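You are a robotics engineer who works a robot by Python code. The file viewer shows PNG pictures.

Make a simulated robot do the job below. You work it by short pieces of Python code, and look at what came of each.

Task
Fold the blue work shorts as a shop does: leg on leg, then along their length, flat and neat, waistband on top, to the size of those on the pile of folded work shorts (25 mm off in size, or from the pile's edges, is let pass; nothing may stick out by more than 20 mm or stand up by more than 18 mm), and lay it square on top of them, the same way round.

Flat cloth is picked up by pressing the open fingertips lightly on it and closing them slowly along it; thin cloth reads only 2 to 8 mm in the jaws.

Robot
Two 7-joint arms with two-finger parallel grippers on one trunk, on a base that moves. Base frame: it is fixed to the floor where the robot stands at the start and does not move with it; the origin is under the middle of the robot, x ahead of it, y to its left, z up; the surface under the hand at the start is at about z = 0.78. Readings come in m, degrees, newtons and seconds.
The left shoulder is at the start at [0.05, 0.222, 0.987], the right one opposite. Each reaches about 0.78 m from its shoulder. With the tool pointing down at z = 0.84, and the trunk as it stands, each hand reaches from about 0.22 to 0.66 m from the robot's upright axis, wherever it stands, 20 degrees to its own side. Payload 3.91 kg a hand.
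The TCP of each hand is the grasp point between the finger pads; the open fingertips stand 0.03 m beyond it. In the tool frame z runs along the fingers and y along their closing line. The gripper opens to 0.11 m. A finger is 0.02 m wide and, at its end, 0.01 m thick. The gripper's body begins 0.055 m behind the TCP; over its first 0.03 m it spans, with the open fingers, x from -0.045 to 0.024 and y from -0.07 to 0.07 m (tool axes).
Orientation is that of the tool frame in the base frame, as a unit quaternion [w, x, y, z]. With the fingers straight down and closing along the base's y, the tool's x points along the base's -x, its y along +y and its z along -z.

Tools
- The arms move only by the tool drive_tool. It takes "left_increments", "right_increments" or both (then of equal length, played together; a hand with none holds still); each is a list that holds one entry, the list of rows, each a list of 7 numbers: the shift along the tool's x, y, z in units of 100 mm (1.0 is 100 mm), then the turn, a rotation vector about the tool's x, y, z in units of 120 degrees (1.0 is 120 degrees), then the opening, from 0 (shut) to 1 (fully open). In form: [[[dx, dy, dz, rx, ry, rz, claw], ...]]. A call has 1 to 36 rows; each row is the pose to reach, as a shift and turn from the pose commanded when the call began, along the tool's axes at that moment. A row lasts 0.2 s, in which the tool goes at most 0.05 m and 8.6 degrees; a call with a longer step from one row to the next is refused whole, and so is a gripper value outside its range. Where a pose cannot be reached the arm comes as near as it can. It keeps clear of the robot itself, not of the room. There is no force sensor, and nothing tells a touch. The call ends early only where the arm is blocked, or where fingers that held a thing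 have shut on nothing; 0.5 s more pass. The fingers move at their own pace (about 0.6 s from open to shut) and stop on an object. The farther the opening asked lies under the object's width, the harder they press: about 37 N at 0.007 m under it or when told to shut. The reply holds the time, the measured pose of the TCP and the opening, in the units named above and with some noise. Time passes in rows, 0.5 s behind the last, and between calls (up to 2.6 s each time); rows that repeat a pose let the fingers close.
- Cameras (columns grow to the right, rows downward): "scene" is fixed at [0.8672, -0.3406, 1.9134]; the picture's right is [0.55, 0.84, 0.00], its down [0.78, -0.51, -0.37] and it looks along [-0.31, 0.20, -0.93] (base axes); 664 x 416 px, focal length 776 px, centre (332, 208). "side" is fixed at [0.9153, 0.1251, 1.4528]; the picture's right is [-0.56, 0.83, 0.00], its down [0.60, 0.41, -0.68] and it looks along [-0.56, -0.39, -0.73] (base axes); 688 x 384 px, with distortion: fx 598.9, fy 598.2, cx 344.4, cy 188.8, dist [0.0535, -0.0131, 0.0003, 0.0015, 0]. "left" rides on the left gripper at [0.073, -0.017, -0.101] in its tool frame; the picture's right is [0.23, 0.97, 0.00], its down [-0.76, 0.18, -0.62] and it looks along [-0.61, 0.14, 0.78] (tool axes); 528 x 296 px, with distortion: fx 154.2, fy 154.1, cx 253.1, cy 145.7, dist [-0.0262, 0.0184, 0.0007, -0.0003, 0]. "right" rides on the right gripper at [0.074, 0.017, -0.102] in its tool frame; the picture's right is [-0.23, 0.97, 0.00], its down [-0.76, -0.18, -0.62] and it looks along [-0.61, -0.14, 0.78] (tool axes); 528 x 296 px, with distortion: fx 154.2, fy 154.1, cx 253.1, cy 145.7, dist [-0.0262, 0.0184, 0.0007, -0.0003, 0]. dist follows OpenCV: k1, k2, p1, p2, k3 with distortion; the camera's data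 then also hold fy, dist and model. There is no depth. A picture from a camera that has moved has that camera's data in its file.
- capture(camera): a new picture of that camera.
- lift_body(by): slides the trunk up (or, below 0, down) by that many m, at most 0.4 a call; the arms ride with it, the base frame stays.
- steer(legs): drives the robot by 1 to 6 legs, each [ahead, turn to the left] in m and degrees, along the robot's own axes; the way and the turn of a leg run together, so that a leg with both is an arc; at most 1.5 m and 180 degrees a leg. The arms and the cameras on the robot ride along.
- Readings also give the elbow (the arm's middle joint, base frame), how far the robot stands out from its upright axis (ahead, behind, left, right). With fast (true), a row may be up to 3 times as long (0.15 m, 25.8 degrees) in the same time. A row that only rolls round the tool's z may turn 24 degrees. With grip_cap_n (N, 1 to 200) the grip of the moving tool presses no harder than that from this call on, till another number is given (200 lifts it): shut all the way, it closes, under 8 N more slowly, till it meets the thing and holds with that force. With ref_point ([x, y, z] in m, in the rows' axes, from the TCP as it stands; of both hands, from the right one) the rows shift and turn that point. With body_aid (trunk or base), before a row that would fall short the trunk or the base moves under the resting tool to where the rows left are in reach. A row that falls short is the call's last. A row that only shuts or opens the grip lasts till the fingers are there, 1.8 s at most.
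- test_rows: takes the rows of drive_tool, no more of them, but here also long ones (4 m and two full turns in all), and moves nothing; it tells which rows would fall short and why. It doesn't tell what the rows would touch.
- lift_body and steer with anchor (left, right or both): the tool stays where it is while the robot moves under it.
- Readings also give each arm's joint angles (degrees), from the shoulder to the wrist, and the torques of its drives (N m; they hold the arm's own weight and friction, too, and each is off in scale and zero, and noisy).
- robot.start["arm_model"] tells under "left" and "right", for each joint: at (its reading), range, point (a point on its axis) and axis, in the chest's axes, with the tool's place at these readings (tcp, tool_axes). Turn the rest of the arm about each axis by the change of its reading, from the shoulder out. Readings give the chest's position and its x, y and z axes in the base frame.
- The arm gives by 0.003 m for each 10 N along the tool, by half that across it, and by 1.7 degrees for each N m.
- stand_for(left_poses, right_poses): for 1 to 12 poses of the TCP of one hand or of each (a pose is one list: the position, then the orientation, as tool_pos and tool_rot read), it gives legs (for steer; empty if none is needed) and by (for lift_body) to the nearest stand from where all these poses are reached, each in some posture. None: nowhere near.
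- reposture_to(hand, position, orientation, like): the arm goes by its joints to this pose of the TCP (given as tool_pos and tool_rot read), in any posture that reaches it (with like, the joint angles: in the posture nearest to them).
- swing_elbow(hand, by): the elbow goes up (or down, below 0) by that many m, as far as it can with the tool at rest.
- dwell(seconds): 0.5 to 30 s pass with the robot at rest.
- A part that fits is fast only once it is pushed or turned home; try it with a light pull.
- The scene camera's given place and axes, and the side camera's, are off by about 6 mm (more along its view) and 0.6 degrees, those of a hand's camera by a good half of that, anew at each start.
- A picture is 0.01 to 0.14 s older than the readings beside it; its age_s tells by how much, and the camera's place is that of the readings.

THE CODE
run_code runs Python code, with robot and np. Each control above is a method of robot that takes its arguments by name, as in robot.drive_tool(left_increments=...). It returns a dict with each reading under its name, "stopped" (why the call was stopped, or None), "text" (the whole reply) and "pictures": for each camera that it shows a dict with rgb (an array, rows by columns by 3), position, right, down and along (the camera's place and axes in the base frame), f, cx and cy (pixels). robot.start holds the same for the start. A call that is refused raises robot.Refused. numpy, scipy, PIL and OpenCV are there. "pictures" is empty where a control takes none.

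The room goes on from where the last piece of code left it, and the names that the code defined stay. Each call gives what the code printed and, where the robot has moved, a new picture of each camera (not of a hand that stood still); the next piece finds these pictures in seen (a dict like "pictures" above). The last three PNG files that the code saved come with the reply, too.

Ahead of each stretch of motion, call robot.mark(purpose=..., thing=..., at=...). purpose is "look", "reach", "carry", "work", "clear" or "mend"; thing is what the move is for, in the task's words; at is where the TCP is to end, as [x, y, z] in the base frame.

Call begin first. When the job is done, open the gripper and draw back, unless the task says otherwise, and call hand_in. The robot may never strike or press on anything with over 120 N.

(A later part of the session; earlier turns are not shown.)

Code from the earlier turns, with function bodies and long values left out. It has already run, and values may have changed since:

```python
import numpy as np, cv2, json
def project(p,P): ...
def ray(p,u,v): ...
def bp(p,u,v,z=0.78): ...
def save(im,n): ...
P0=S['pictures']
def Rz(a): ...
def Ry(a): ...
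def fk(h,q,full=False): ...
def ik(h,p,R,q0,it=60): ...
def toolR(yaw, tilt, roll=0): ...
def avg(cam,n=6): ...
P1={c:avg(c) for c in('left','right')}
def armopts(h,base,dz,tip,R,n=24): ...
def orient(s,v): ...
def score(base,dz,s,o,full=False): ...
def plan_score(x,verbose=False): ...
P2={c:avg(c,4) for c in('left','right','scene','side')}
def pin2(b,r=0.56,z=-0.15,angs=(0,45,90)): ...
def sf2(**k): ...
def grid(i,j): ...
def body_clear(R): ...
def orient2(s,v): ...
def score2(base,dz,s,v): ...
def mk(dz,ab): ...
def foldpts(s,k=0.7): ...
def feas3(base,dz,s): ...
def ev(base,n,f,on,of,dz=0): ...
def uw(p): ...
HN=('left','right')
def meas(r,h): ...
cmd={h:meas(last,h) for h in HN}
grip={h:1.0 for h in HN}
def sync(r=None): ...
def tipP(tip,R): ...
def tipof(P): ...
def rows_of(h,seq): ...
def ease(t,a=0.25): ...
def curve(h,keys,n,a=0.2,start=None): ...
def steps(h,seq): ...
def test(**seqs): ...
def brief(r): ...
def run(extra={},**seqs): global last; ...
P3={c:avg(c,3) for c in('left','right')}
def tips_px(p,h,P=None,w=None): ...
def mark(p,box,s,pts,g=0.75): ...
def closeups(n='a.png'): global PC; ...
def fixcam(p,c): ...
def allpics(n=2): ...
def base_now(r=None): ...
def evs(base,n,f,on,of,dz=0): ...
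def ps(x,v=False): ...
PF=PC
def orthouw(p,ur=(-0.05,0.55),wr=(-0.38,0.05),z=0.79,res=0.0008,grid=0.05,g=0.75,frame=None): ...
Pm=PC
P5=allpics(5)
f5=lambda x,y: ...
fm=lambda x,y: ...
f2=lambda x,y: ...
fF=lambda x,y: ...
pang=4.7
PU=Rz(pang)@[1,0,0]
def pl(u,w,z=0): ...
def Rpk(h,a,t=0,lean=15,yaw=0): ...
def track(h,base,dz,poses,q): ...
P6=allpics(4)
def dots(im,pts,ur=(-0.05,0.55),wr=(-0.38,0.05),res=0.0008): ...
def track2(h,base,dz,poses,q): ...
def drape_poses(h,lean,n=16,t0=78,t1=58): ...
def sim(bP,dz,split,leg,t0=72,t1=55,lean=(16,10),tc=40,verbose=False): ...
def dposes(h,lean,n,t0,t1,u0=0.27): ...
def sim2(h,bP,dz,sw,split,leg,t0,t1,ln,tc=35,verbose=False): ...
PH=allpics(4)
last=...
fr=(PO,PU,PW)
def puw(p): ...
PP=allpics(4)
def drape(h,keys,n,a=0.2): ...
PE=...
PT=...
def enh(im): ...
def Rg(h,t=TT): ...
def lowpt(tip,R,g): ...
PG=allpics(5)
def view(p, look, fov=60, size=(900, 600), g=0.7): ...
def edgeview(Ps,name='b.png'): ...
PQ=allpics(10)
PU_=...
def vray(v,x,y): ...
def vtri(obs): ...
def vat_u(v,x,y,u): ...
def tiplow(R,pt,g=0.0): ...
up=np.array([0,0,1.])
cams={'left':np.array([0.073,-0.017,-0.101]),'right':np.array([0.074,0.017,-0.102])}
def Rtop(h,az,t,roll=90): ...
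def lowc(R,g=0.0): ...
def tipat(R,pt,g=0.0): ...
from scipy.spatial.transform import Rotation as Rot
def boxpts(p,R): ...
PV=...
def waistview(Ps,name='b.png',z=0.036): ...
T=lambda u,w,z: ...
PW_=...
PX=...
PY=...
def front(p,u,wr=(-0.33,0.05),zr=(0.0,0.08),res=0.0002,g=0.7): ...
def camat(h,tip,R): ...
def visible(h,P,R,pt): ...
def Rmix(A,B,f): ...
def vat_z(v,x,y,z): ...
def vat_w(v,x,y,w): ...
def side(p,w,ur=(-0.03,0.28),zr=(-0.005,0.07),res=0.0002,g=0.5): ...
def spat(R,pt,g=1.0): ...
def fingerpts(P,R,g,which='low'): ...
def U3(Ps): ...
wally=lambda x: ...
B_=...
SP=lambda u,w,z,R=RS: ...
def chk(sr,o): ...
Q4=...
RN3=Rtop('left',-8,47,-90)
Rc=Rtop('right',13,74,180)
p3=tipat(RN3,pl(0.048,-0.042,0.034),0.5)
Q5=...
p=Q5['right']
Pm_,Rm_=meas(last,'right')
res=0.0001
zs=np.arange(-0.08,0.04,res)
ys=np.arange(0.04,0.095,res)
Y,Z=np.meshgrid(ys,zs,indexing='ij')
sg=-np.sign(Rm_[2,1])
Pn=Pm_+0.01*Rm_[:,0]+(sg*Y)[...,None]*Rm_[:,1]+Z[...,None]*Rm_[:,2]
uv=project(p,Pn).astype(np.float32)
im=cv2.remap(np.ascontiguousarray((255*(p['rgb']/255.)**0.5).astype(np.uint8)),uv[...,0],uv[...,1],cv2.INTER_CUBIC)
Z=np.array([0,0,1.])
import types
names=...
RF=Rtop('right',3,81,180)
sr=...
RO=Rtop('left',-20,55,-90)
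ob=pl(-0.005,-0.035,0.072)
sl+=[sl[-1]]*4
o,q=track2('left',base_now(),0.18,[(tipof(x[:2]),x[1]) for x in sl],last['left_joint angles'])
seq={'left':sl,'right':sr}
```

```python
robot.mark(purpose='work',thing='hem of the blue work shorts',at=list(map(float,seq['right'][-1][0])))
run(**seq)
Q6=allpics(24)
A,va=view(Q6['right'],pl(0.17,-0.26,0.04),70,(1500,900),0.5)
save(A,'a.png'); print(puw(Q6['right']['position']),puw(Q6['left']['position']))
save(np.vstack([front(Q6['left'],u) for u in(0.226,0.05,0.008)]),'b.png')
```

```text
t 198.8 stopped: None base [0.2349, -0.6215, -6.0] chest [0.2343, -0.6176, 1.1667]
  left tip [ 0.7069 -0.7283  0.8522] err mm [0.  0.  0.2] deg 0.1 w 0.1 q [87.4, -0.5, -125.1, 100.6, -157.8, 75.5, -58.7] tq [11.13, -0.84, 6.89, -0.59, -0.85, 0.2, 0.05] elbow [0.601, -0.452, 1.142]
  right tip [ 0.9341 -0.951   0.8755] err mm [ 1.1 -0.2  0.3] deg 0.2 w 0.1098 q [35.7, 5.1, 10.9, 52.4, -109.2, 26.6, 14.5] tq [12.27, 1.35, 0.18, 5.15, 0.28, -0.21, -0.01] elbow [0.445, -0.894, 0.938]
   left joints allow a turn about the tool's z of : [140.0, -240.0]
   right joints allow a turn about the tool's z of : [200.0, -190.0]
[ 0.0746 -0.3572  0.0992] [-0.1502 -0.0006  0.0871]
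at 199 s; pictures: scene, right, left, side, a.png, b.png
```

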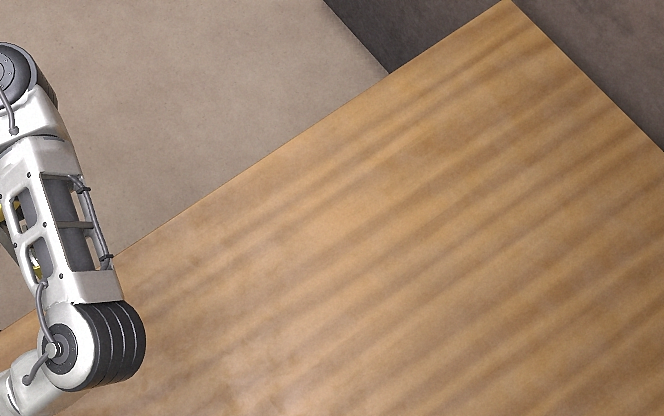

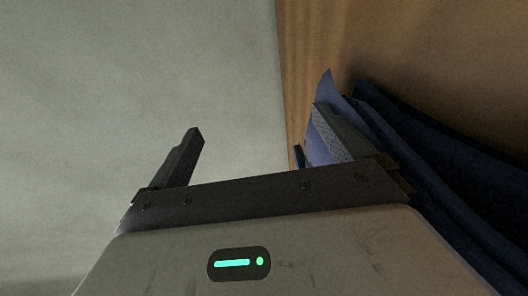

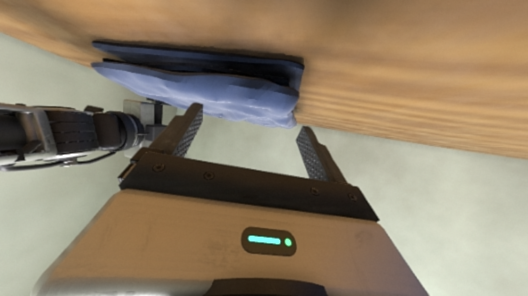

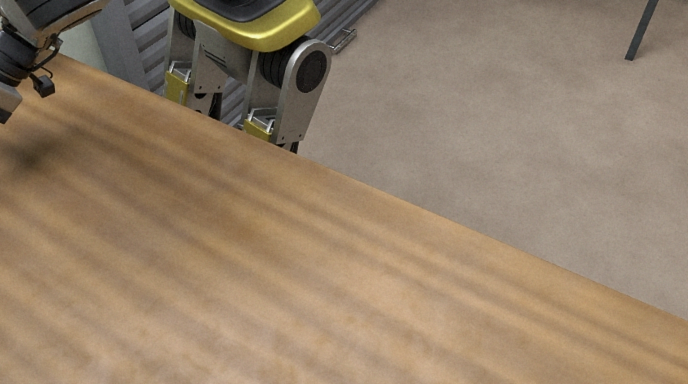

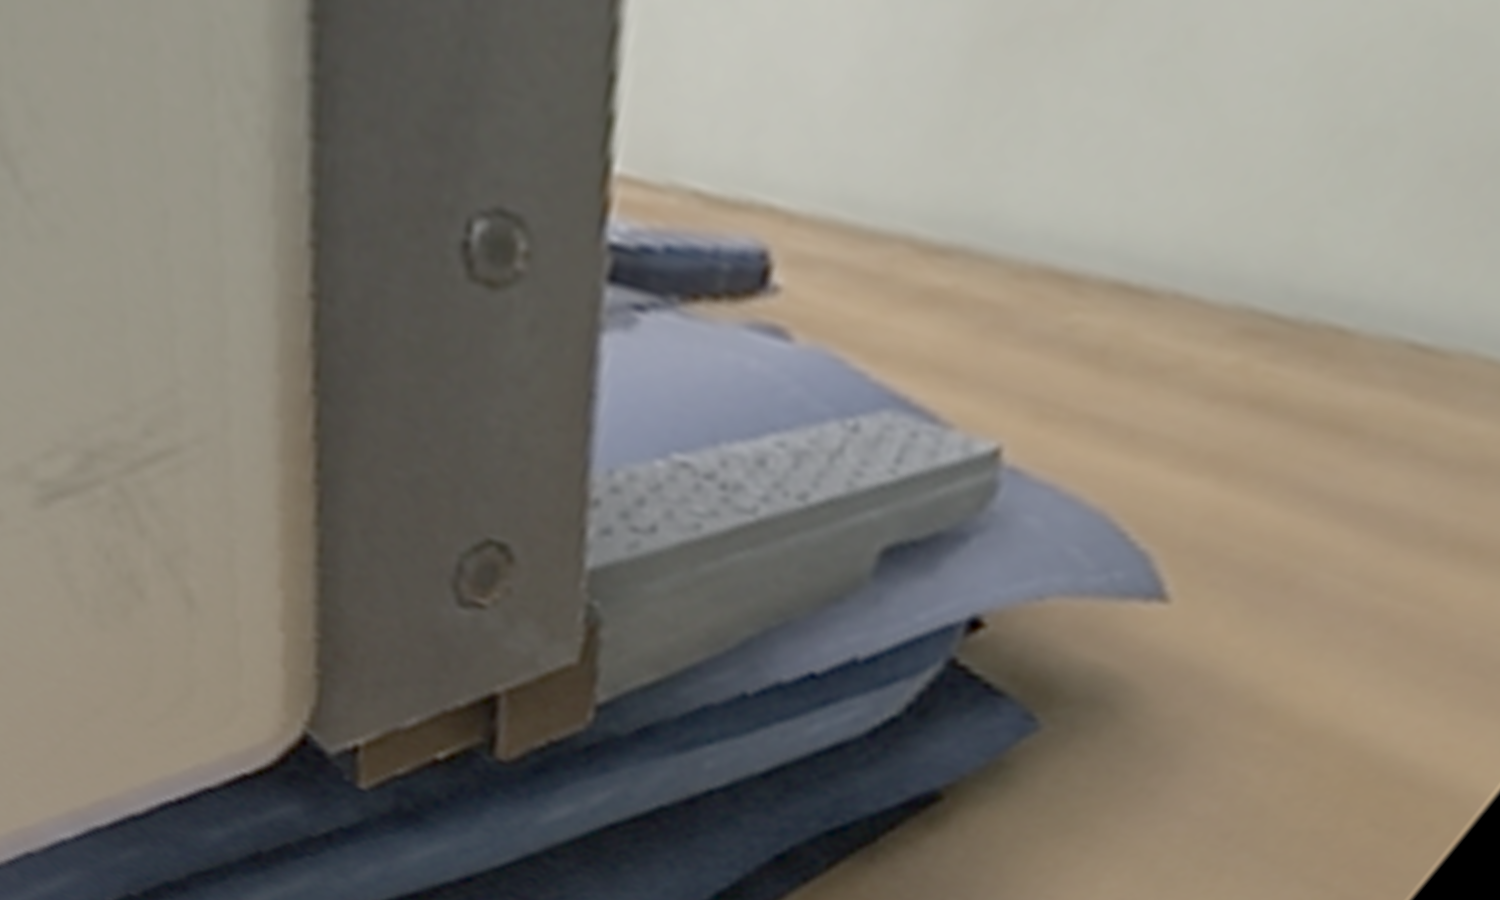

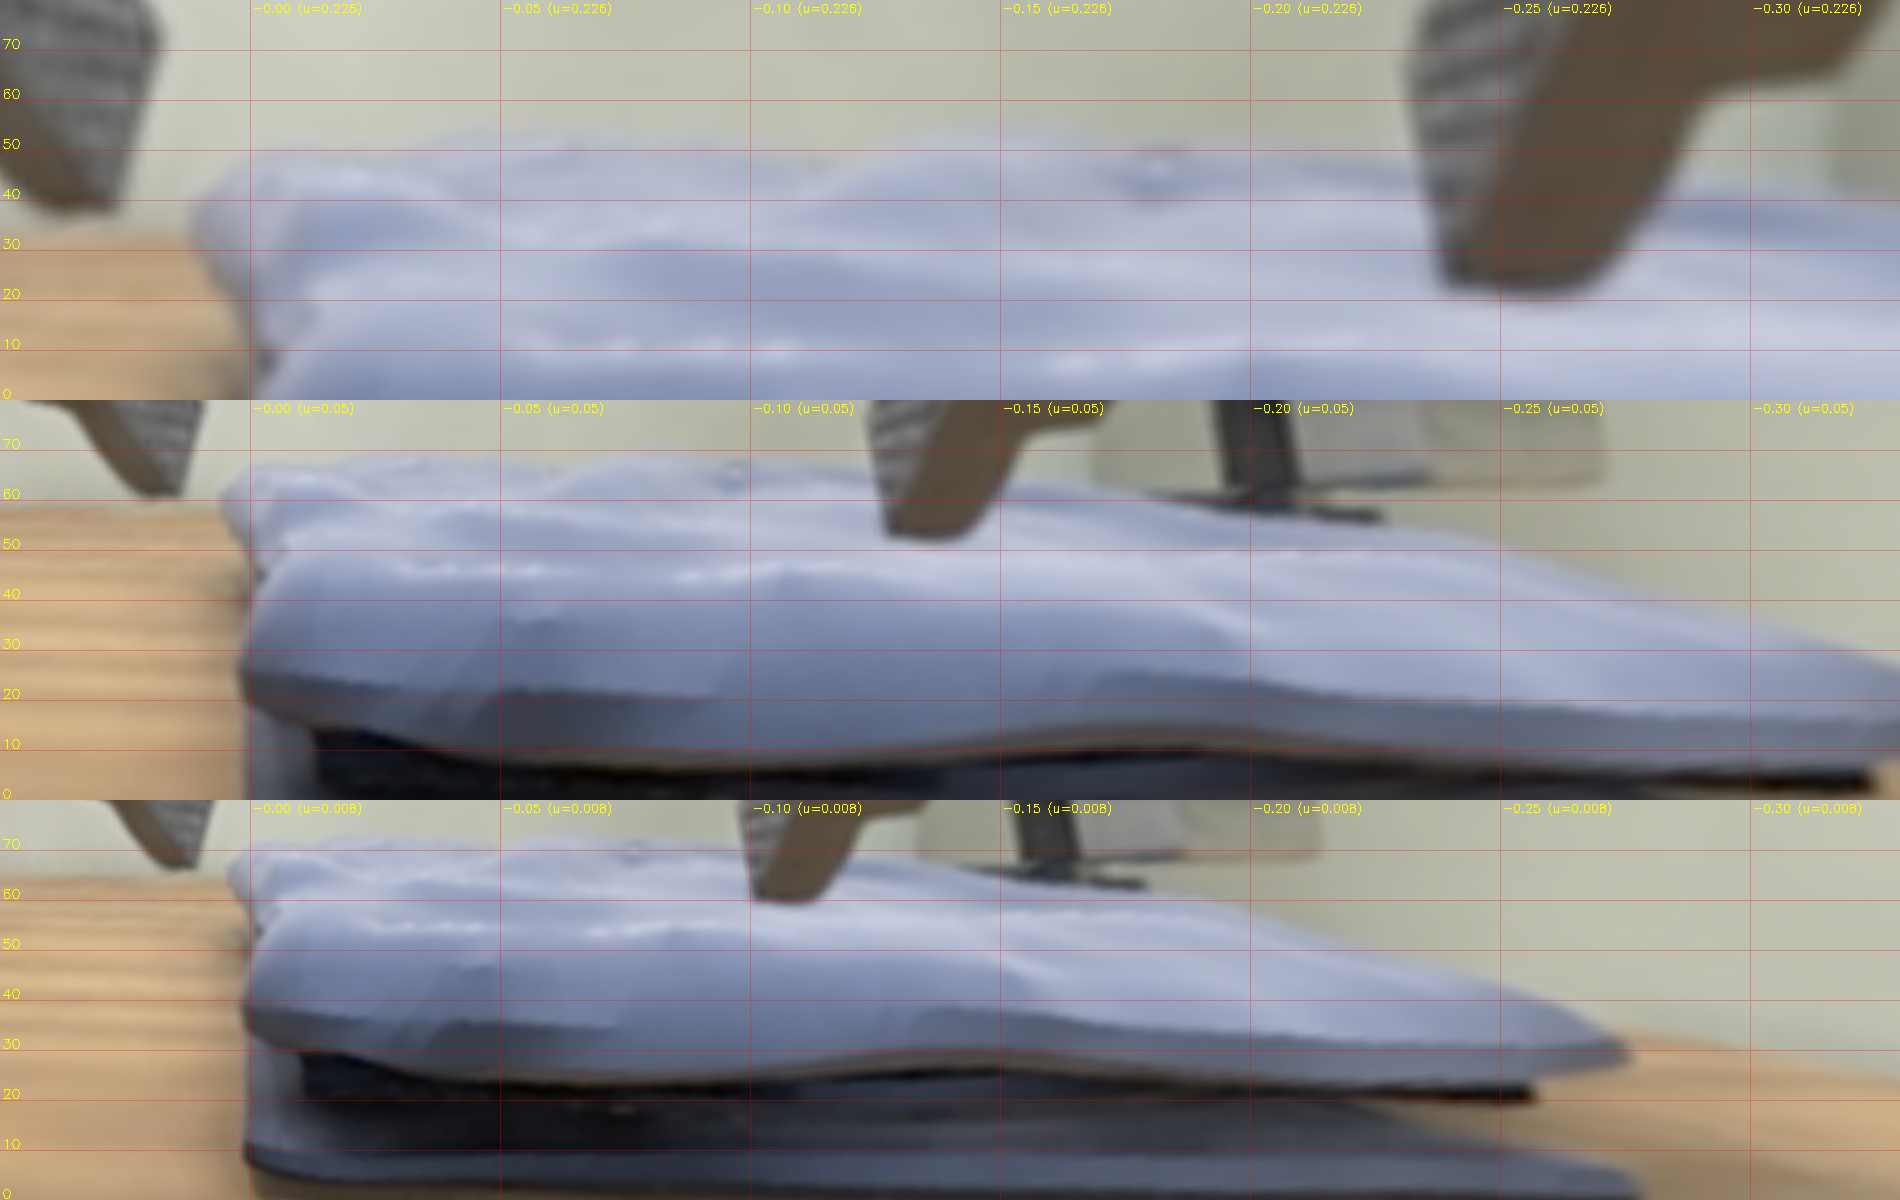

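```python
def corr(p,d):
    q_=dict(p); M=np.stack([p['right'],p['down'],p['along']],1)
    M2=M@Rot.from_rotvec(d[:3]).as_matrix()
    q_['right'],q_['down'],q_['along']=M2.T; q_['position']=np.asarray(p['position'])+M@d[3:6]; return q_
def calib():
    views=[(h,Pset[h]) for Pset in(PU_,PT,PP,PX,PV,PE,PH,P6,P1,P2,P3,P0,PF,Pm,P5) for h in HN]+[('right',PW_['right']),('right',Q4['right']),('left',PY['left']),('left',PQ['left']),('right',PQ['right'])]
    rs=0.002; xs=np.arange(0.42,1.10,rs); ys=np.arange(-1.11,0.35,rs); Xg,Yg=np.meshgrid(xs,ys,indexing='ij')
    def maskof(h,p):
        hsv=cv2.cvtColor(cv2.GaussianBlur(p['rgb'],(0,0),0.8),cv2.COLOR_RGB2HSV)
        m=(hsv[...,0]>6)&(hsv[...,0]<22)&(hsv[...,1]>75)&(hsv[...,2]>60)
        yy,xx=np.mgrid[:296,:528]
        if h=='right': m&=~((yy>192-(xx-140)*0.15-8)&(xx>135-(yy-190)*0.7)&(xx<415+(yy-200)))
        else: m&=~((yy>150+(xx-145)*0.15-8)&(xx>118-(yy-185)*0.85)&(xx<385+(yy-215)*0.75))
        m[:3]=m[-3:]=0; m[:,:3]=m[:,-3:]=0
        return cv2.erode(m.astype(np.uint8),np.ones((5,5),np.uint8))
    ms=[maskof(*v) for v in views]
    x=np.zeros(13); off={'left':0,'right':6}
    for it in range(4):
        G3=np.stack([Xg,Yg,np.full_like(Xg,0.78+x[12])],-1); orth=[]
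        for (h,p),m in zip(views,ms):
            pc=corr(p,x[off[h]:off[h]+6]); uv=project(pc,G3).astype(np.float32)
            g=cv2.remap(np.log(p['rgb'][...,1].astype(np.float32)+5),uv[...,0],uv[...,1],cv2.INTER_LINEAR)
            mm=cv2.remap(m,uv[...,0],uv[...,1],cv2.INTER_NEAREST).astype(np.float32)
            dv=G3-pc['position']; dist=np.linalg.norm(dv,axis=-1); mm*=(dist<0.55)&(-dv[...,2]/dist>0.5)
            bl=lambda s: cv2.GaussianBlur(g*mm,(0,0),s)/np.maximum(cv2.GaussianBlur(mm,(0,0),s),1e-3)
            bpass=bl(1.6)-bl(6); ok=cv2.GaussianBlur(mm,(0,0),5)>0.93
            orth.append((bpass,ok,pc))
        H=np.zeros((13,13)); gv=np.zeros(13); rec=[]; n=24
        def Jac(h,p,pt):
            uv=project(corr(p,x[off[h]:off[h]+6]),pt); J=np.zeros((2,13)); b0=bp(corr(p,x[off[h]:off[h]+6]),*uv,z=pt[2])[:2]
            for k in range(6):
                d=x[off[h]:off[h]+6].copy(); d[k]+=1e-4; J[:,off[h]+k]=(bp(corr(p,d),*uv,z=pt[2])[:2]-b0)/1e-4
            J[:,12]=(bp(corr(p,x[off[h]:off[h]+6]),*uv,z=pt[2]+1e-4)[:2]-b0)/1e-4
            return J
        for i0 in range(0,len(xs)-n,n):
            for j0 in range(0,len(ys)-n,n):
                sl_=np.s_[i0:i0+n,j0:j0+n]; idx=[k for k,o_ in enumerate(orth) if o_[1][sl_].mean()>0.97]
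                if len(idx)<2: continue
                pt=G3[i0+n//2,j0+n//2]; Js={k:Jac(*views[k],pt) for k in idx}
                for a_ in range(len(idx)):
                    for b_ in range(a_+1,len(idx)):
                        A1=orth[idx[a_]][0][sl_]; B1=orth[idx[b_]][0][sl_]
                        A1=(A1-A1.mean())/(A1.std()+1e-6); B1=(B1-B1.mean())/(B1.std()+1e-6)
                        gx,gy=np.gradient((A1+B1)/2); Gm=np.stack([gx.ravel(),gy.ravel()],1)/rs; e=(A1-B1).ravel()
                        T2=Gm.T@Gm; dsp=np.linalg.solve(T2+np.eye(2)*1e-3*np.trace(T2),Gm.T@e); r2=np.mean((e-Gm@dsp)**2)
                        if r2>0.3 or np.linalg.norm(dsp)>0.01: continue
                        Wm=np.linalg.inv(np.linalg.inv(T2/(r2+0.03)/60)+np.eye(2)*0.0007**2)/(len(idx)/2)
                        J=Js[idx[a_]]-Js[idx[b_]]; chi=dsp@Wm@dsp*(len(idx)/2); wgt=1/(1+chi/(9 if it else 60))
                        H+=wgt*J.T@Wm@J; gv+=wgt*J.T@Wm@dsp; rec.append(dsp[0])
        pri=1/np.array([0.006]*3+[0.003]*3+[0.006]*3+[0.003]*3+[0.002])**2
        dx=np.linalg.solve(H+np.diag(pri),gv-pri*x); x=x+dx
        print(it,len(rec),'rms x mm %.2f'%(1000*np.std(rec)),'med %.2f'%(1000*np.median(np.abs(rec))),np.degrees(x[:3]).round(2),(x[3:6]*1000).round(1),np.degrees(x[6:9]).round(2),(x[9:12]*1000).round(1),(x[12]*1000).round(1))
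    print('sd',np.sqrt(np.diag(np.linalg.inv(H+np.diag(pri)))).round(4))
    return x
CAL=calib()
```

```text
0 270 rms x mm 2.04 med 0.94 [ 0.04  0.08 -0.18] [ 0.8  0.3 -8. ] [-0.32  0.31 -0.13] [-0.8 -1.5 -1.1] -0.2
1 328 rms x mm 1.00 med 0.34 [ 0.2   0.1  -0.19] [ 0.8  1.3 -9.4] [-0.37  0.32 -0.19] [-0.5 -1.9 -1.2] -0.4
2 333 rms x mm 0.46 med 0.28 [ 0.26  0.09 -0.19] [ 0.8  1.6 -9.6] [-0.4   0.31 -0.2 ] [-0.4 -2.1 -1.2] -0.5
3 340 rms x mm 0.45 med 0.28 [ 0.28  0.08 -0.19] [ 0.9  1.7 -9.6] [-0.41  0.31 -0.2 ] [-0.3 -2.2 -1.2] -0.5
sd [0.0015 0.0009 0.0007 0.0005 0.0005 0.0004 0.0011 0.0009 0.0007 0.0004
 0.0004 0.0002 0.0003]
at 199 s; pictures: none, as the robot has not moved
```

```python
def CC(Pset): return {h:corr(Pset[h],CAL[0:6] if h=='left' else CAL[6:12]) for h in HN}
cU=CC(PU_); cP=CC(PP); cG=CC(PG)
save(np.hstack([enh(orthouw(cU[h],(-0.04,0.30),(-0.33,0.03),z=0.78+0.036,frame=fr,res=0.0004,grid=0.02)) for h in HN]),'a.png')
r1=np.hstack([enh(orthouw(cP[h],(0.14,0.30),(-0.33,0.03),z=0.78+0.022,frame=fr,res=0.0004,grid=0.02)) for h in HN])
r2=np.hstack([enh(orthouw(cG[h],(-0.04,0.06),(-0.33,0.03),z=0.78+0.018,frame=fr,res=0.0004,grid=0.02)) for h in HN])
c1=CC(P1); r3=np.hstack([enh(orthouw(c1[h],(-0.04,0.06),(-0.33,0.03),z=0.78+0.018,frame=fr,res=0.0004,grid=0.02)) for h in HN])
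save(np.vstack([r1,r2,r3]),'b.png')
```

```text
at 199 s; pictures: a.png, b.png
```

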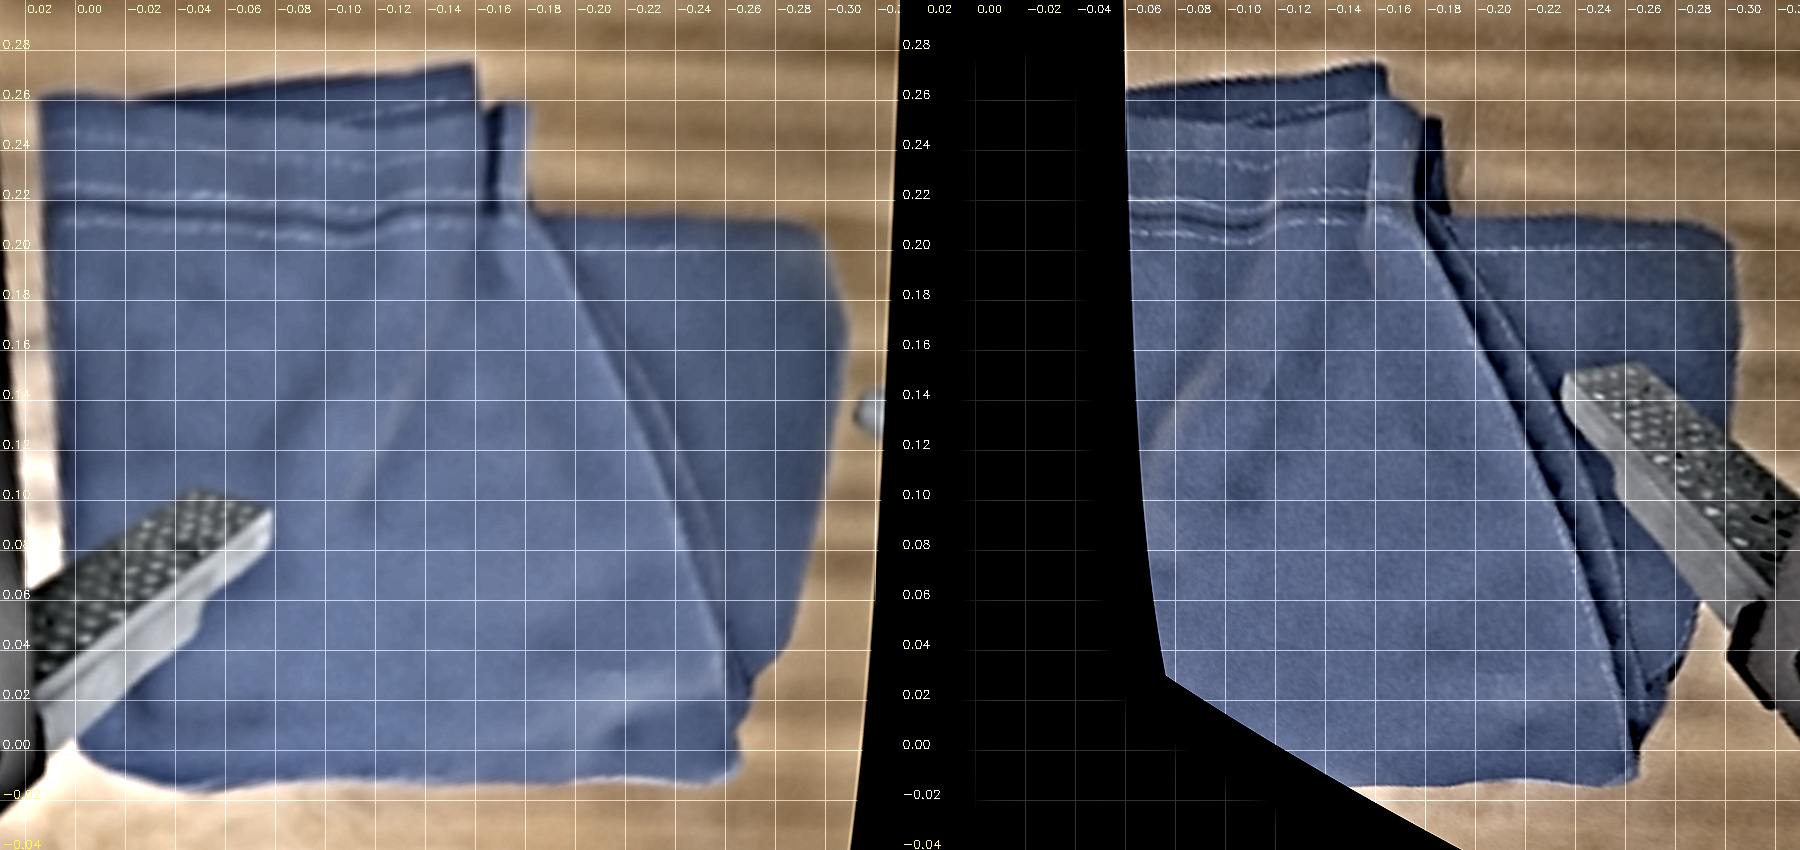

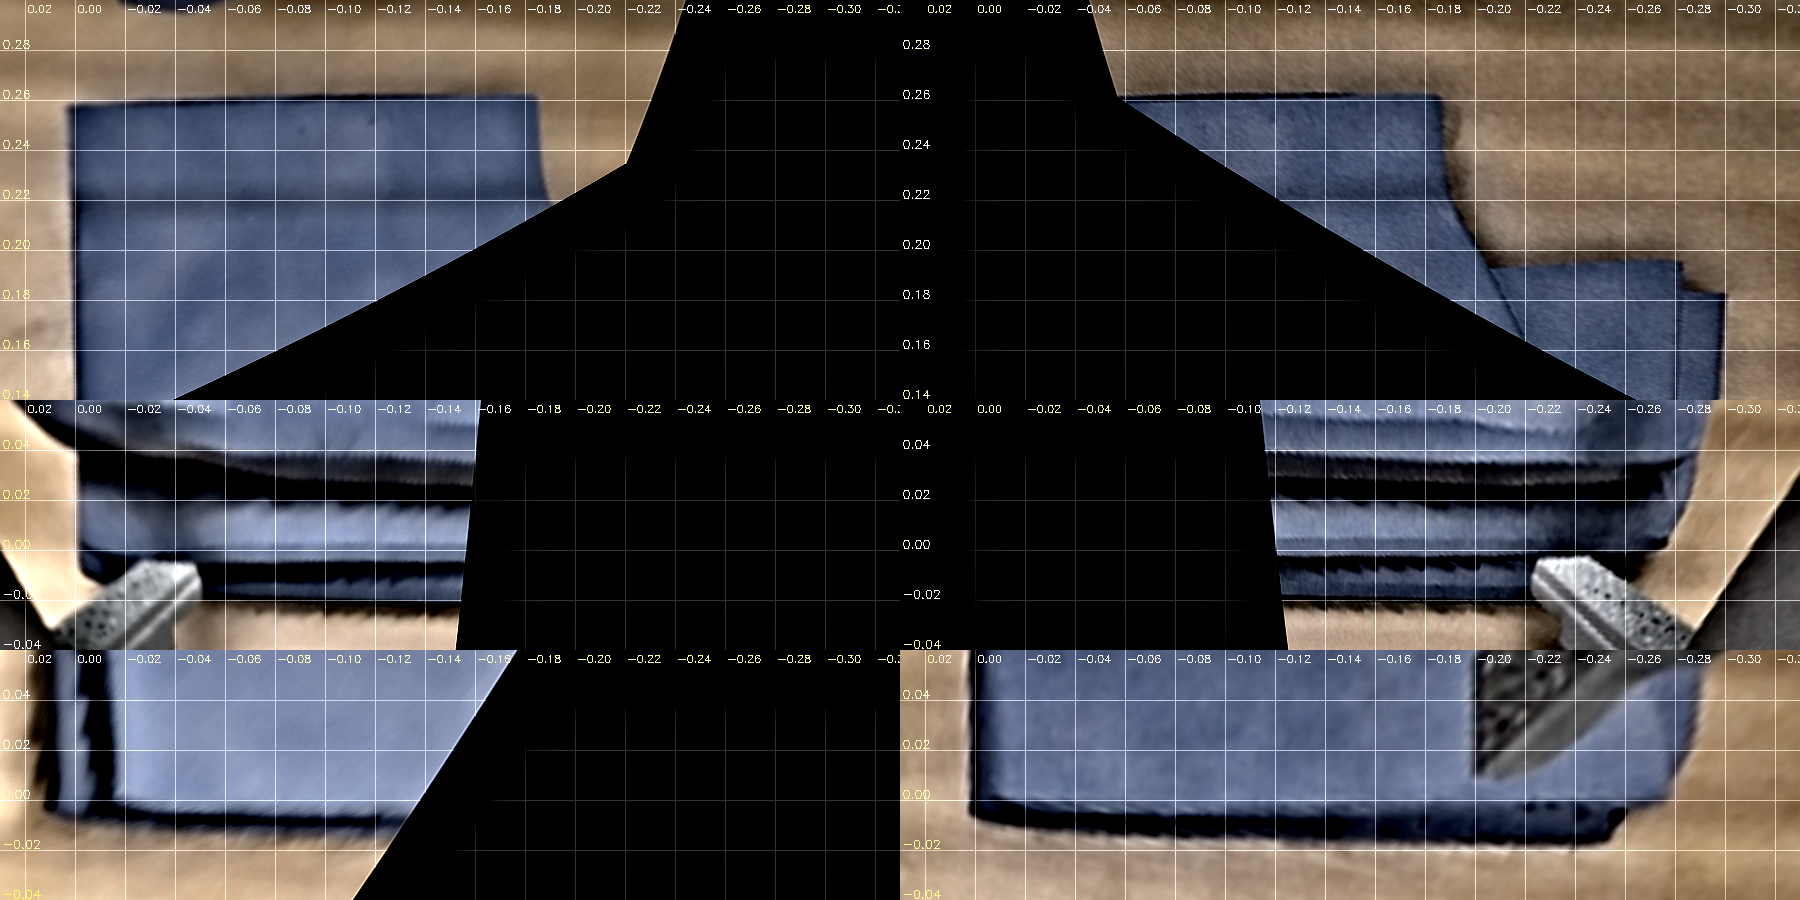

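```python
RT=Rpk('left',pang,20,35); tv=pl(0.15,-0.06,0.225)
sl=curve('left',[(0.45,pl(0.05,-0.04,0.17),Rmix(RO,RT,0.45),1.0),(1,tv,RT,1.0)],16)
o,q=track2('left',base_now(),0.18,[(tipof(x[:2]),x[1]) for x in sl],last['left_joint angles'])
for x in o[3::4]: print(x)
seq={'left':sl}; t=test(**seq)
if 'every row' in t['text']:
    robot.mark(purpose='look',thing='outline of the blue work shorts',at=list(map(float,seq['left'][-1][0])))
    run(**seq)
    Q7=CC(allpics(24)); print(puw(Q7['left']['position']))
    def top(p,z=0.036): return enh(orthouw(p,(-0.04,0.30),(-0.33,0.03),z=0.78+z,frame=fr,res=0.0004,grid=0.02))
    save(np.hstack([top(cU['left']),top(Q7['left'])]),'a.png')
```

```text
([90, 6, -112, 101, -145, 72, -55], [0.61, -0.42, 1.16], 19, np.float64(0.0))
([89, 13, -95, 91, -124, 67, -49], [0.61, -0.39, 1.16], 36, np.float64(0.0))
([85, 13, -82, 73, -107, 62, -43], [0.6, -0.39, 1.15], 36, np.float64(0.0))
([83, 9, -75, 58, -99, 59, -40], [0.6, -0.4, 1.14], 32, np.float64(0.0))
{'left': (np.float64(0.023), np.float64(9.4))}
every row is in reach
Traceback (most recent call last):
  File "code127", line 8, in <module>
    run(**seq)
    ~~~^^^^^^^
  File "code24", line 43, in run
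    r=robot.drive_tool(**{h+'_increments':[rows_of(h,s)] for h,s in seqs.items()},**extra)
Refused: row 4 steps farther than a row can; nothing moved
at 199 s; pictures: scene, side
```

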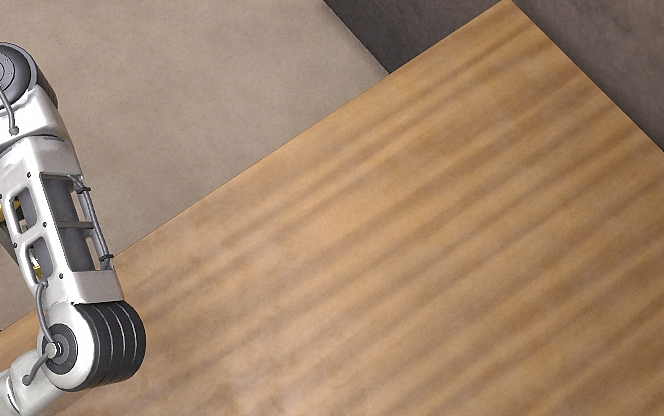

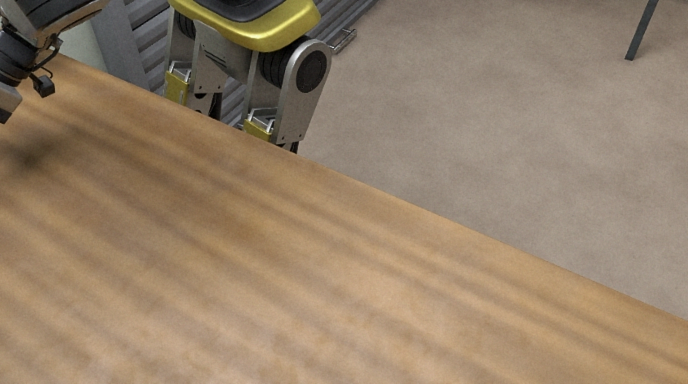

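```python
r0=robot.capture(camera='left')
for h in HN:
    m=meas(r0,h); print(h,puw(tipof(m)),((m[0]-cmd[h][0])*1000).round(1),r0[h+'_grip_width'])
RT=Rpk('left',pang,20,35); tv=pl(0.15,-0.06,0.225)
sl=curve('left',[(0.45,pl(0.05,-0.04,0.17),Rmix(RO,RT,0.45),1.0),(1,tv,RT,1.0)],19)
RE=Rtop('right',35,57,180); gE=0.30
pe=spat(RE,pl(0.035,-0.318,0.030),gE)
k1=SP(0.188,-0.280,0.062,RF)
sr=curve('right',[(0.22,k1,RF,1.0),(0.68,pl(0.085,-0.308,0.098),Rmix(RF,RE,0.7),0.55),(1,pe,RE,gE)],19)
o,q=track2('right',base_now(),0.18,[(tipof(x[:2]),x[1]) for x in sr],last['right_joint angles']); chk(sr[1::2]+[sr[-1]],o[1::2]+[o[-1]])
B_=U3(boxpts(*sr[-1][:2])); print('body low',B_[B_[:,2].argmin()],'cam',camat('right',pe,RE))
seq={'left':sl,'right':sr}; t=test(**seq)
```

```text
Traceback (most recent call last):
  File "code128", line 3, in <module>
    m=meas(r0,h); print(h,puw(tipof(m)),((m[0]-cmd[h][0])*1000).round(1),r0[h+'_grip_width'])
  File "code24", line 3, in meas
    def meas(r,h): return np.array(r[h+'_tool_pos'],float),q2R(r[h+'_tool_rot'])
                                   ~^^^^^^^^^^^^^^^
KeyError: 'left_tool_pos'
at 199 s; pictures: none, as the robot has not moved
```

```python
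for h in HN:
    c=robot.capture(camera=h)['pictures'][h]['position']; print(h,(np.array(c)-(cmd[h][0]+cmd[h][1]@cams[h])).round(4),puw(tipof(cmd[h])),grip[h])
RT=Rpk('left',pang,20,35); tv=pl(0.15,-0.06,0.225)
sl=curve('left',[(0.45,pl(0.05,-0.04,0.17),Rmix(RO,RT,0.45),1.0),(1,tv,RT,1.0)],19)
RE=Rtop('right',35,57,180); gE=0.30
pe=spat(RE,pl(0.035,-0.318,0.030),gE)
k1=SP(0.188,-0.280,0.062,RF)
sr=curve('right',[(0.22,k1,RF,1.0),(0.68,pl(0.085,-0.308,0.098),Rmix(RF,RE,0.7),0.55),(1,pe,RE,gE)],19)
o,q=track2('right',base_now(),0.18,[(tipof(x[:2]),x[1]) for x in sr],last['right_joint angles']); chk(sr[1::2]+[sr[-1]],o[1::2]+[o[-1]])
B_=U3(boxpts(*sr[-1][:2])); print('body low',B_[B_[:,2].argmin()],'cam',camat('right',pe,RE))
seq={'left':sl,'right':sr}; t=test(**seq)
```

```text
left [ 0.0009 -0.0006 -0.0002] [-0.005 -0.035  0.072] 0.9
right [ 0.0015 -0.0008  0.0001] [ 0.2022 -0.2755  0.0952] 1.0
fing maxw -0.266 minz 0.036 body z over cloth 0.046 cam-wall 0.132 wrist-wall 0.200 ([35, 5, 10, 54, -112, 27, 18], [0.44, -0.89, 0.94], 28, np.float64(0.0))
fing maxw -0.268 minz 0.054 body z over cloth 0.065 cam-wall 0.130 wrist-wall 0.198 ([35, 6, 10, 59, -118, 28, 26], [0.44, -0.9, 0.94], 29, np.float64(0.0))
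fing maxw -0.273 minz 0.063 body z over cloth 0.072 cam-wall 0.121 wrist-wall 0.185 ([35, 7, 10, 61, -120, 33, 29], [0.44, -0.9, 0.94], 30, np.float64(0.0))
fing maxw -0.284 minz 0.067 body z over cloth 0.075 cam-wall 0.098 wrist-wall 0.153 ([32, 12, 9, 66, -119, 43, 31], [0.42, -0.93, 0.93], 35, np.float64(0.0))
fing maxw -0.297 minz 0.065 body z over cloth 0.074 cam-wall 0.076 wrist-wall 0.122 ([28, 18, 10, 71, -116, 54, 31], [0.4, -0.95, 0.93], 41, np.float64(0.0))
fing maxw -0.305 minz 0.062 body z over cloth 0.144 cam-wall 0.060 wrist-wall 0.096 ([26, 23, 10, 72, -112, 62, 30], [0.38, -0.98, 0.93], 46, np.float64(0.0))
fing maxw -0.307 minz 0.054 body z over cloth 0.151 cam-wall 0.053 wrist-wall 0.084 ([25, 25, 10, 71, -110, 67, 27], [0.38, -0.99, 0.93], 48, np.float64(0.0))
fing maxw -0.307 minz 0.040 body z over cloth 0.152 cam-wall 0.049 wrist-wall 0.074 ([25, 26, 9, 68, -108, 70, 23], [0.38, -0.99, 0.94], 45, np.float64(0.0))
fing maxw -0.307 minz 0.031 body z over cloth 0.142 cam-wall 0.047 wrist-wall 0.070 ([26, 27, 8, 66, -108, 72, 21], [0.38, -0.99, 0.94], 43, np.float64(0.0))
fing maxw -0.307 minz 0.030 body z over cloth 0.140 cam-wall 0.047 wrist-wall 0.069 ([26, 27, 8, 66, -108, 72, 21], [0.38, -0.99, 0.94], 43, np.float64(0.0))
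body low [-0.06861301 -0.33561576  0.03981215] cam [-0.009  -0.4391  0.1099]
{'left': (np.float64(0.019), np.float64(7.9)), 'right': (np.float64(0.022), np.float64(4.0))}
every row is in reach
at 199 s; pictures: scene, side
```

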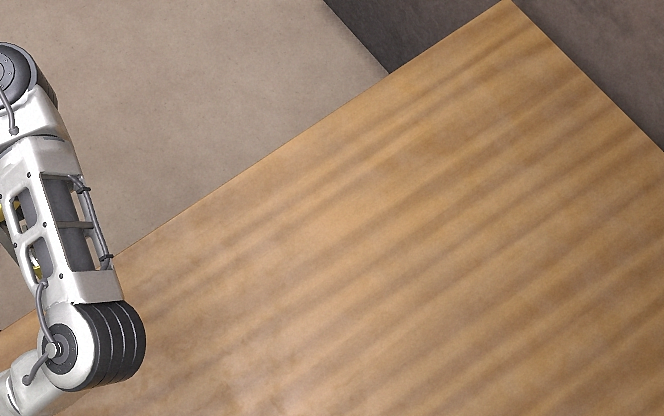

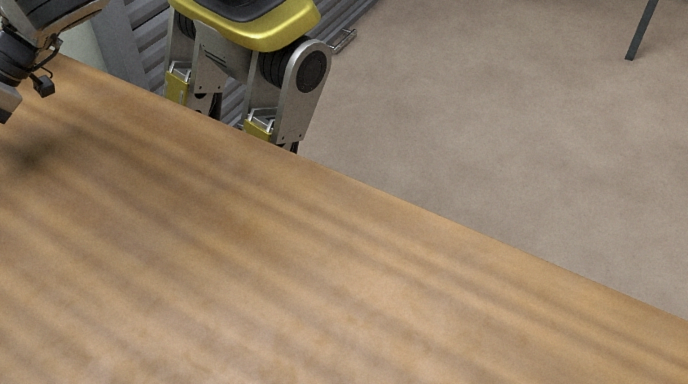

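```python
RE=Rtop('right',24,57,180)
pe=spat(RE,pl(0.040,-0.313,0.031),gE)
sr=curve('right',[(0.22,k1,RF,1.0),(0.68,pl(0.085,-0.305,0.098),Rmix(RF,RE,0.7),0.55),(1,pe,RE,gE)],19)
o,q=track2('right',base_now(),0.18,[(tipof(x[:2]),x[1]) for x in sr],last['right_joint angles']); chk(sr[11::2]+[sr[-1]],o[11::2]+[o[-1]])
B_=U3(boxpts(*sr[-1][:2])); print('body low',B_[B_[:,2].argmin()],'cam',camat('right',pe,RE))
cw=min((s[0]+s[1]@cams['right'])[1]-wally((s[0]+s[1]@cams['right'])[0]) for s in sr); print(cw)
seq={'left':sl,'right':sr}; t=test(**seq)
def top(p,z=0.036): return enh(orthouw(p,(-0.04,0.30),(-0.33,0.03),z=0.78+z,frame=fr,res=0.0004,grid=0.02))
if 'every row' in t['text'] and cw>0.058:
    robot.mark(purpose='reach',thing='fold of the blue work shorts',at=list(map(float,seq['right'][-1][0])))
    run(**seq)
    Q7=CC(allpics(24)); print(puw(Q7['left']['position']),puw(Q7['right']['position']))
    save(np.hstack([top(cU['left']),top(Q7['left'])]),'a.png')
    A,va=view(Q7['right'],pl(0.07,-0.28,0.03),70,(1500,900),0.5); save(A,'b.png')
```

```text
fing maxw -0.300 minz 0.062 body z over cloth 0.072 cam-wall 0.074 wrist-wall 0.123 ([22, 19, 11, 79, -121, 58, 39], [0.37, -0.96, 0.92], 42, np.float64(0.0))
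fing maxw -0.301 minz 0.054 body z over cloth 0.081 cam-wall 0.068 wrist-wall 0.113 ([21, 21, 11, 80, -119, 61, 38], [0.36, -0.97, 0.92], 44, np.float64(0.0))
fing maxw -0.302 minz 0.041 body z over cloth 0.085 cam-wall 0.064 wrist-wall 0.106 ([20, 23, 11, 78, -118, 63, 36], [0.36, -0.97, 0.92], 46, np.float64(0.0))
fing maxw -0.302 minz 0.032 body z over cloth 0.092 cam-wall 0.063 wrist-wall 0.103 ([20, 23, 10, 76, -117, 64, 34], [0.36, -0.98, 0.92], 46, np.float64(0.0))
fing maxw -0.302 minz 0.031 body z over cloth 0.091 cam-wall 0.063 wrist-wall 0.102 ([20, 23, 10, 76, -117, 64, 34], [0.36, -0.98, 0.92], 46, np.float64(0.0))
body low [-0.0650706  -0.31052181  0.04081215] cam [-0.0263 -0.4235  0.1109]
0.06260506706524005
{'left': (np.float64(0.019), np.float64(7.9)), 'right': (np.float64(0.022), np.float64(3.2))}
every row is in reach
t 203.2 stopped: None base [0.2349, -0.6215, -6.0] chest [0.2344, -0.6176, 1.1665]
  left tip [ 0.8635 -0.74    1.0051] err mm [0.1 0.4 0.1] deg 0.1 w 0.11 q [83.0, 9.5, -74.3, 58.4, -99.1, 59.3, -39.5] tq [14.66, -0.37, 7.08, 1.3, -0.18, -0.96, 0.07] elbow [0.604, -0.403, 1.136]
  right tip [ 0.7878 -0.9947  0.8328] err mm [ 0.6  0.  -0.5] deg 0.2 w 0.0332 q [20.6, 22.4, 11.0, 75.8, -117.8, 65.1, 33.2] tq [9.54, 4.58, 2.22, 5.28, 0.71, -0.5, 0.02] elbow [0.362, -0.972, 0.917]
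   left joints allow a turn about the tool's z of : [130.0, -230.0]
   right joints allow a turn about the tool's z of : [170.0, -210.0]
[ 0.1125 -0.0442  0.3801] [-0.0244 -0.426   0.1098]
at 203 s; pictures: scene, right, left, side, a.png, b.png
```

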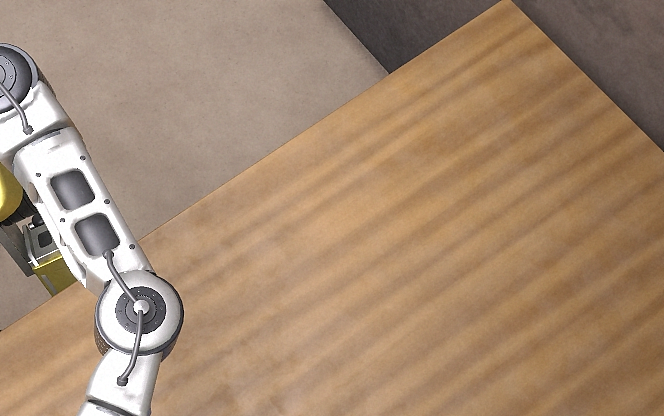

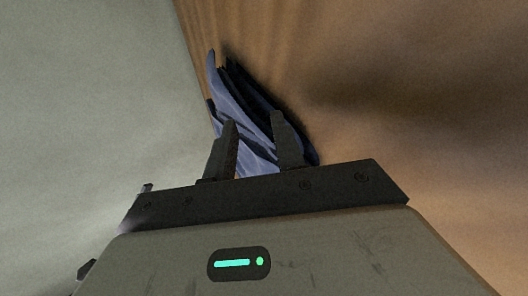

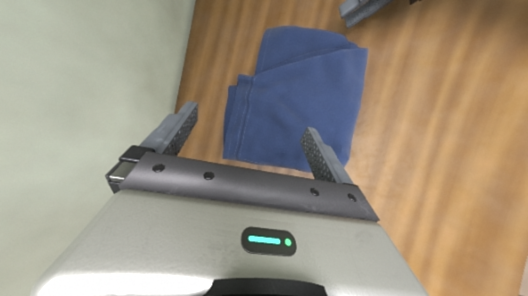

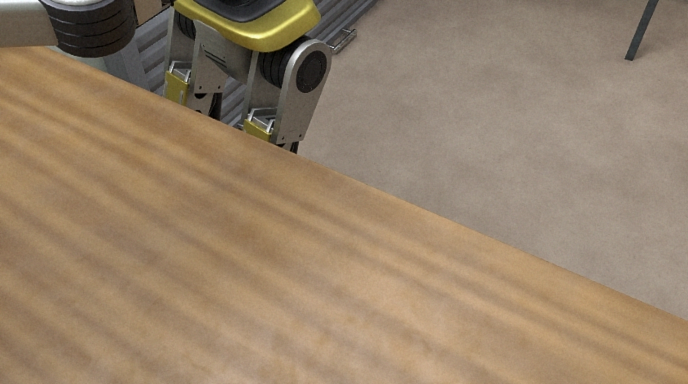

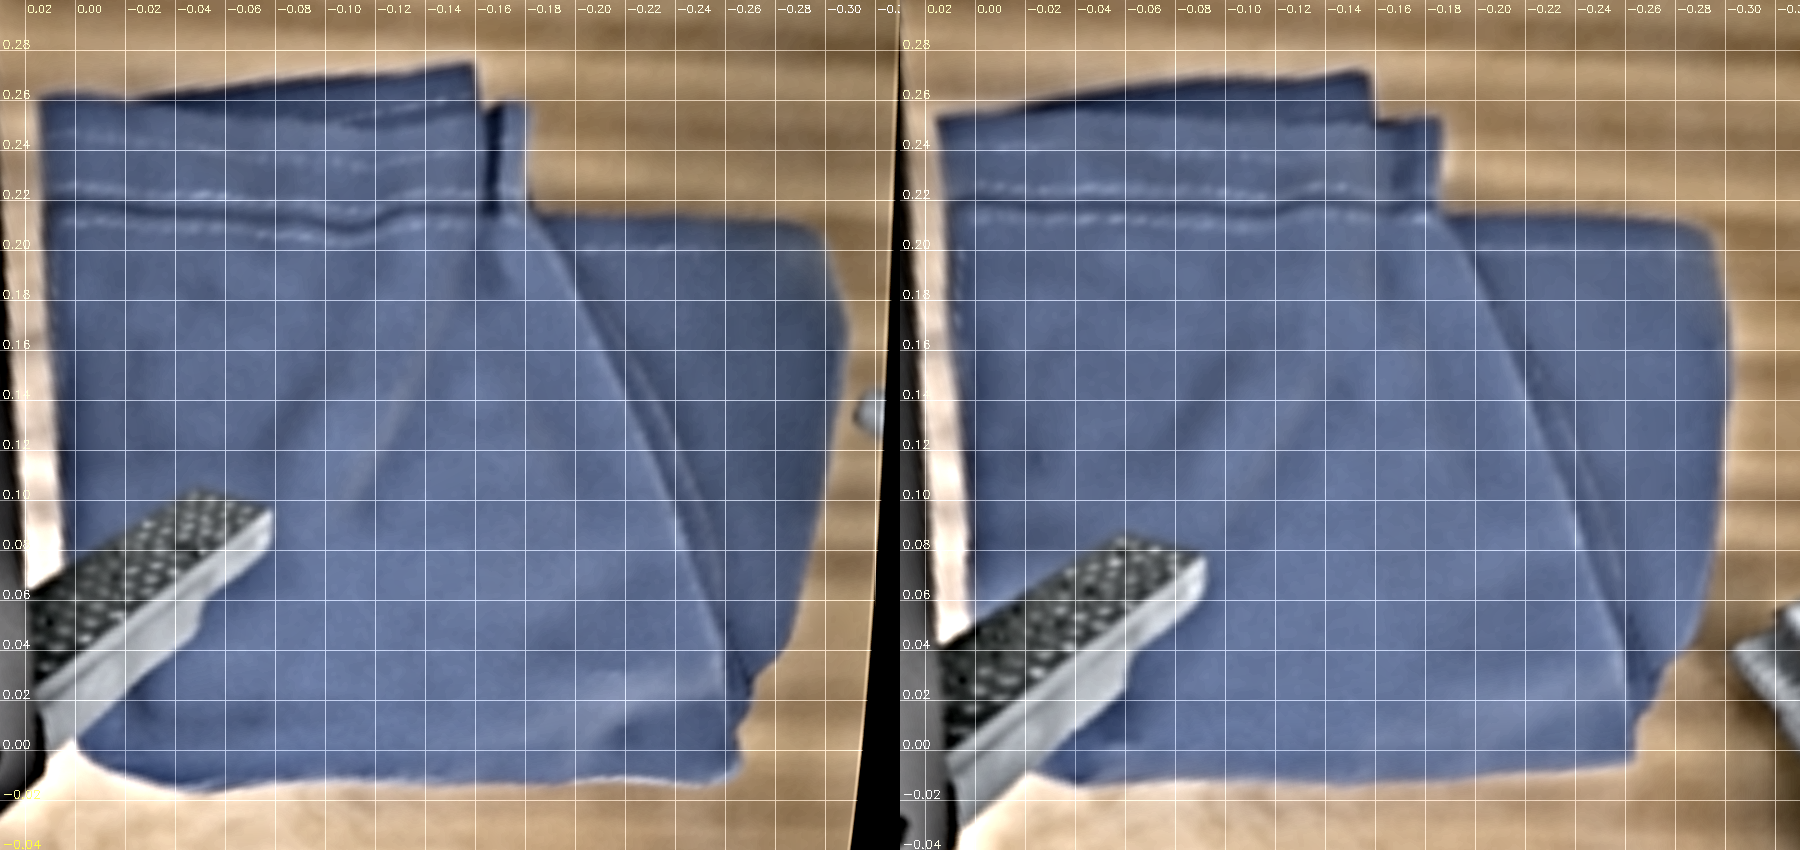

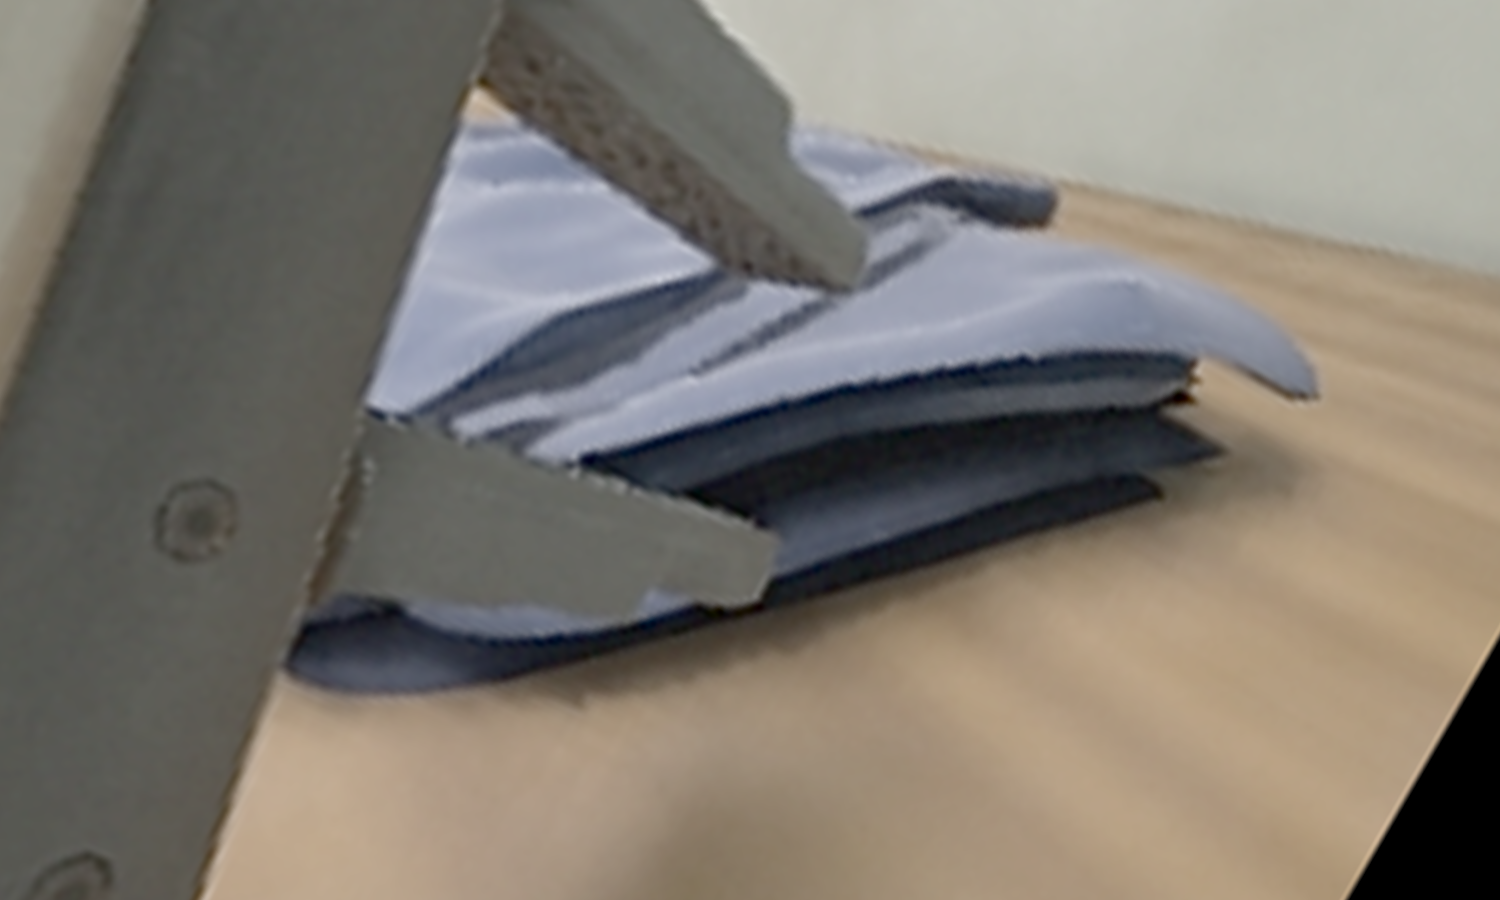

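```python
pr7=corr(avg('right',50),CAL[6:12])
save(np.vstack([side(pr7,w,ur=(-0.03,0.25),zr=(0.0,0.07),res=0.0002,g=0.45) for w in(-0.28,-0.29)]),'a.png')
cX=CC(PX)
A,va=view(Q7['left'],pl(0.26,-0.16,0.035),20,(700,700),0.6); B,vb=view(cX['right'],pl(0.26,-0.16,0.035),35,(700,700),0.6)
save(np.hstack([enh(A),enh(B)]),'b.png')
```

```text
at 203 s; pictures: a.png, b.png
```

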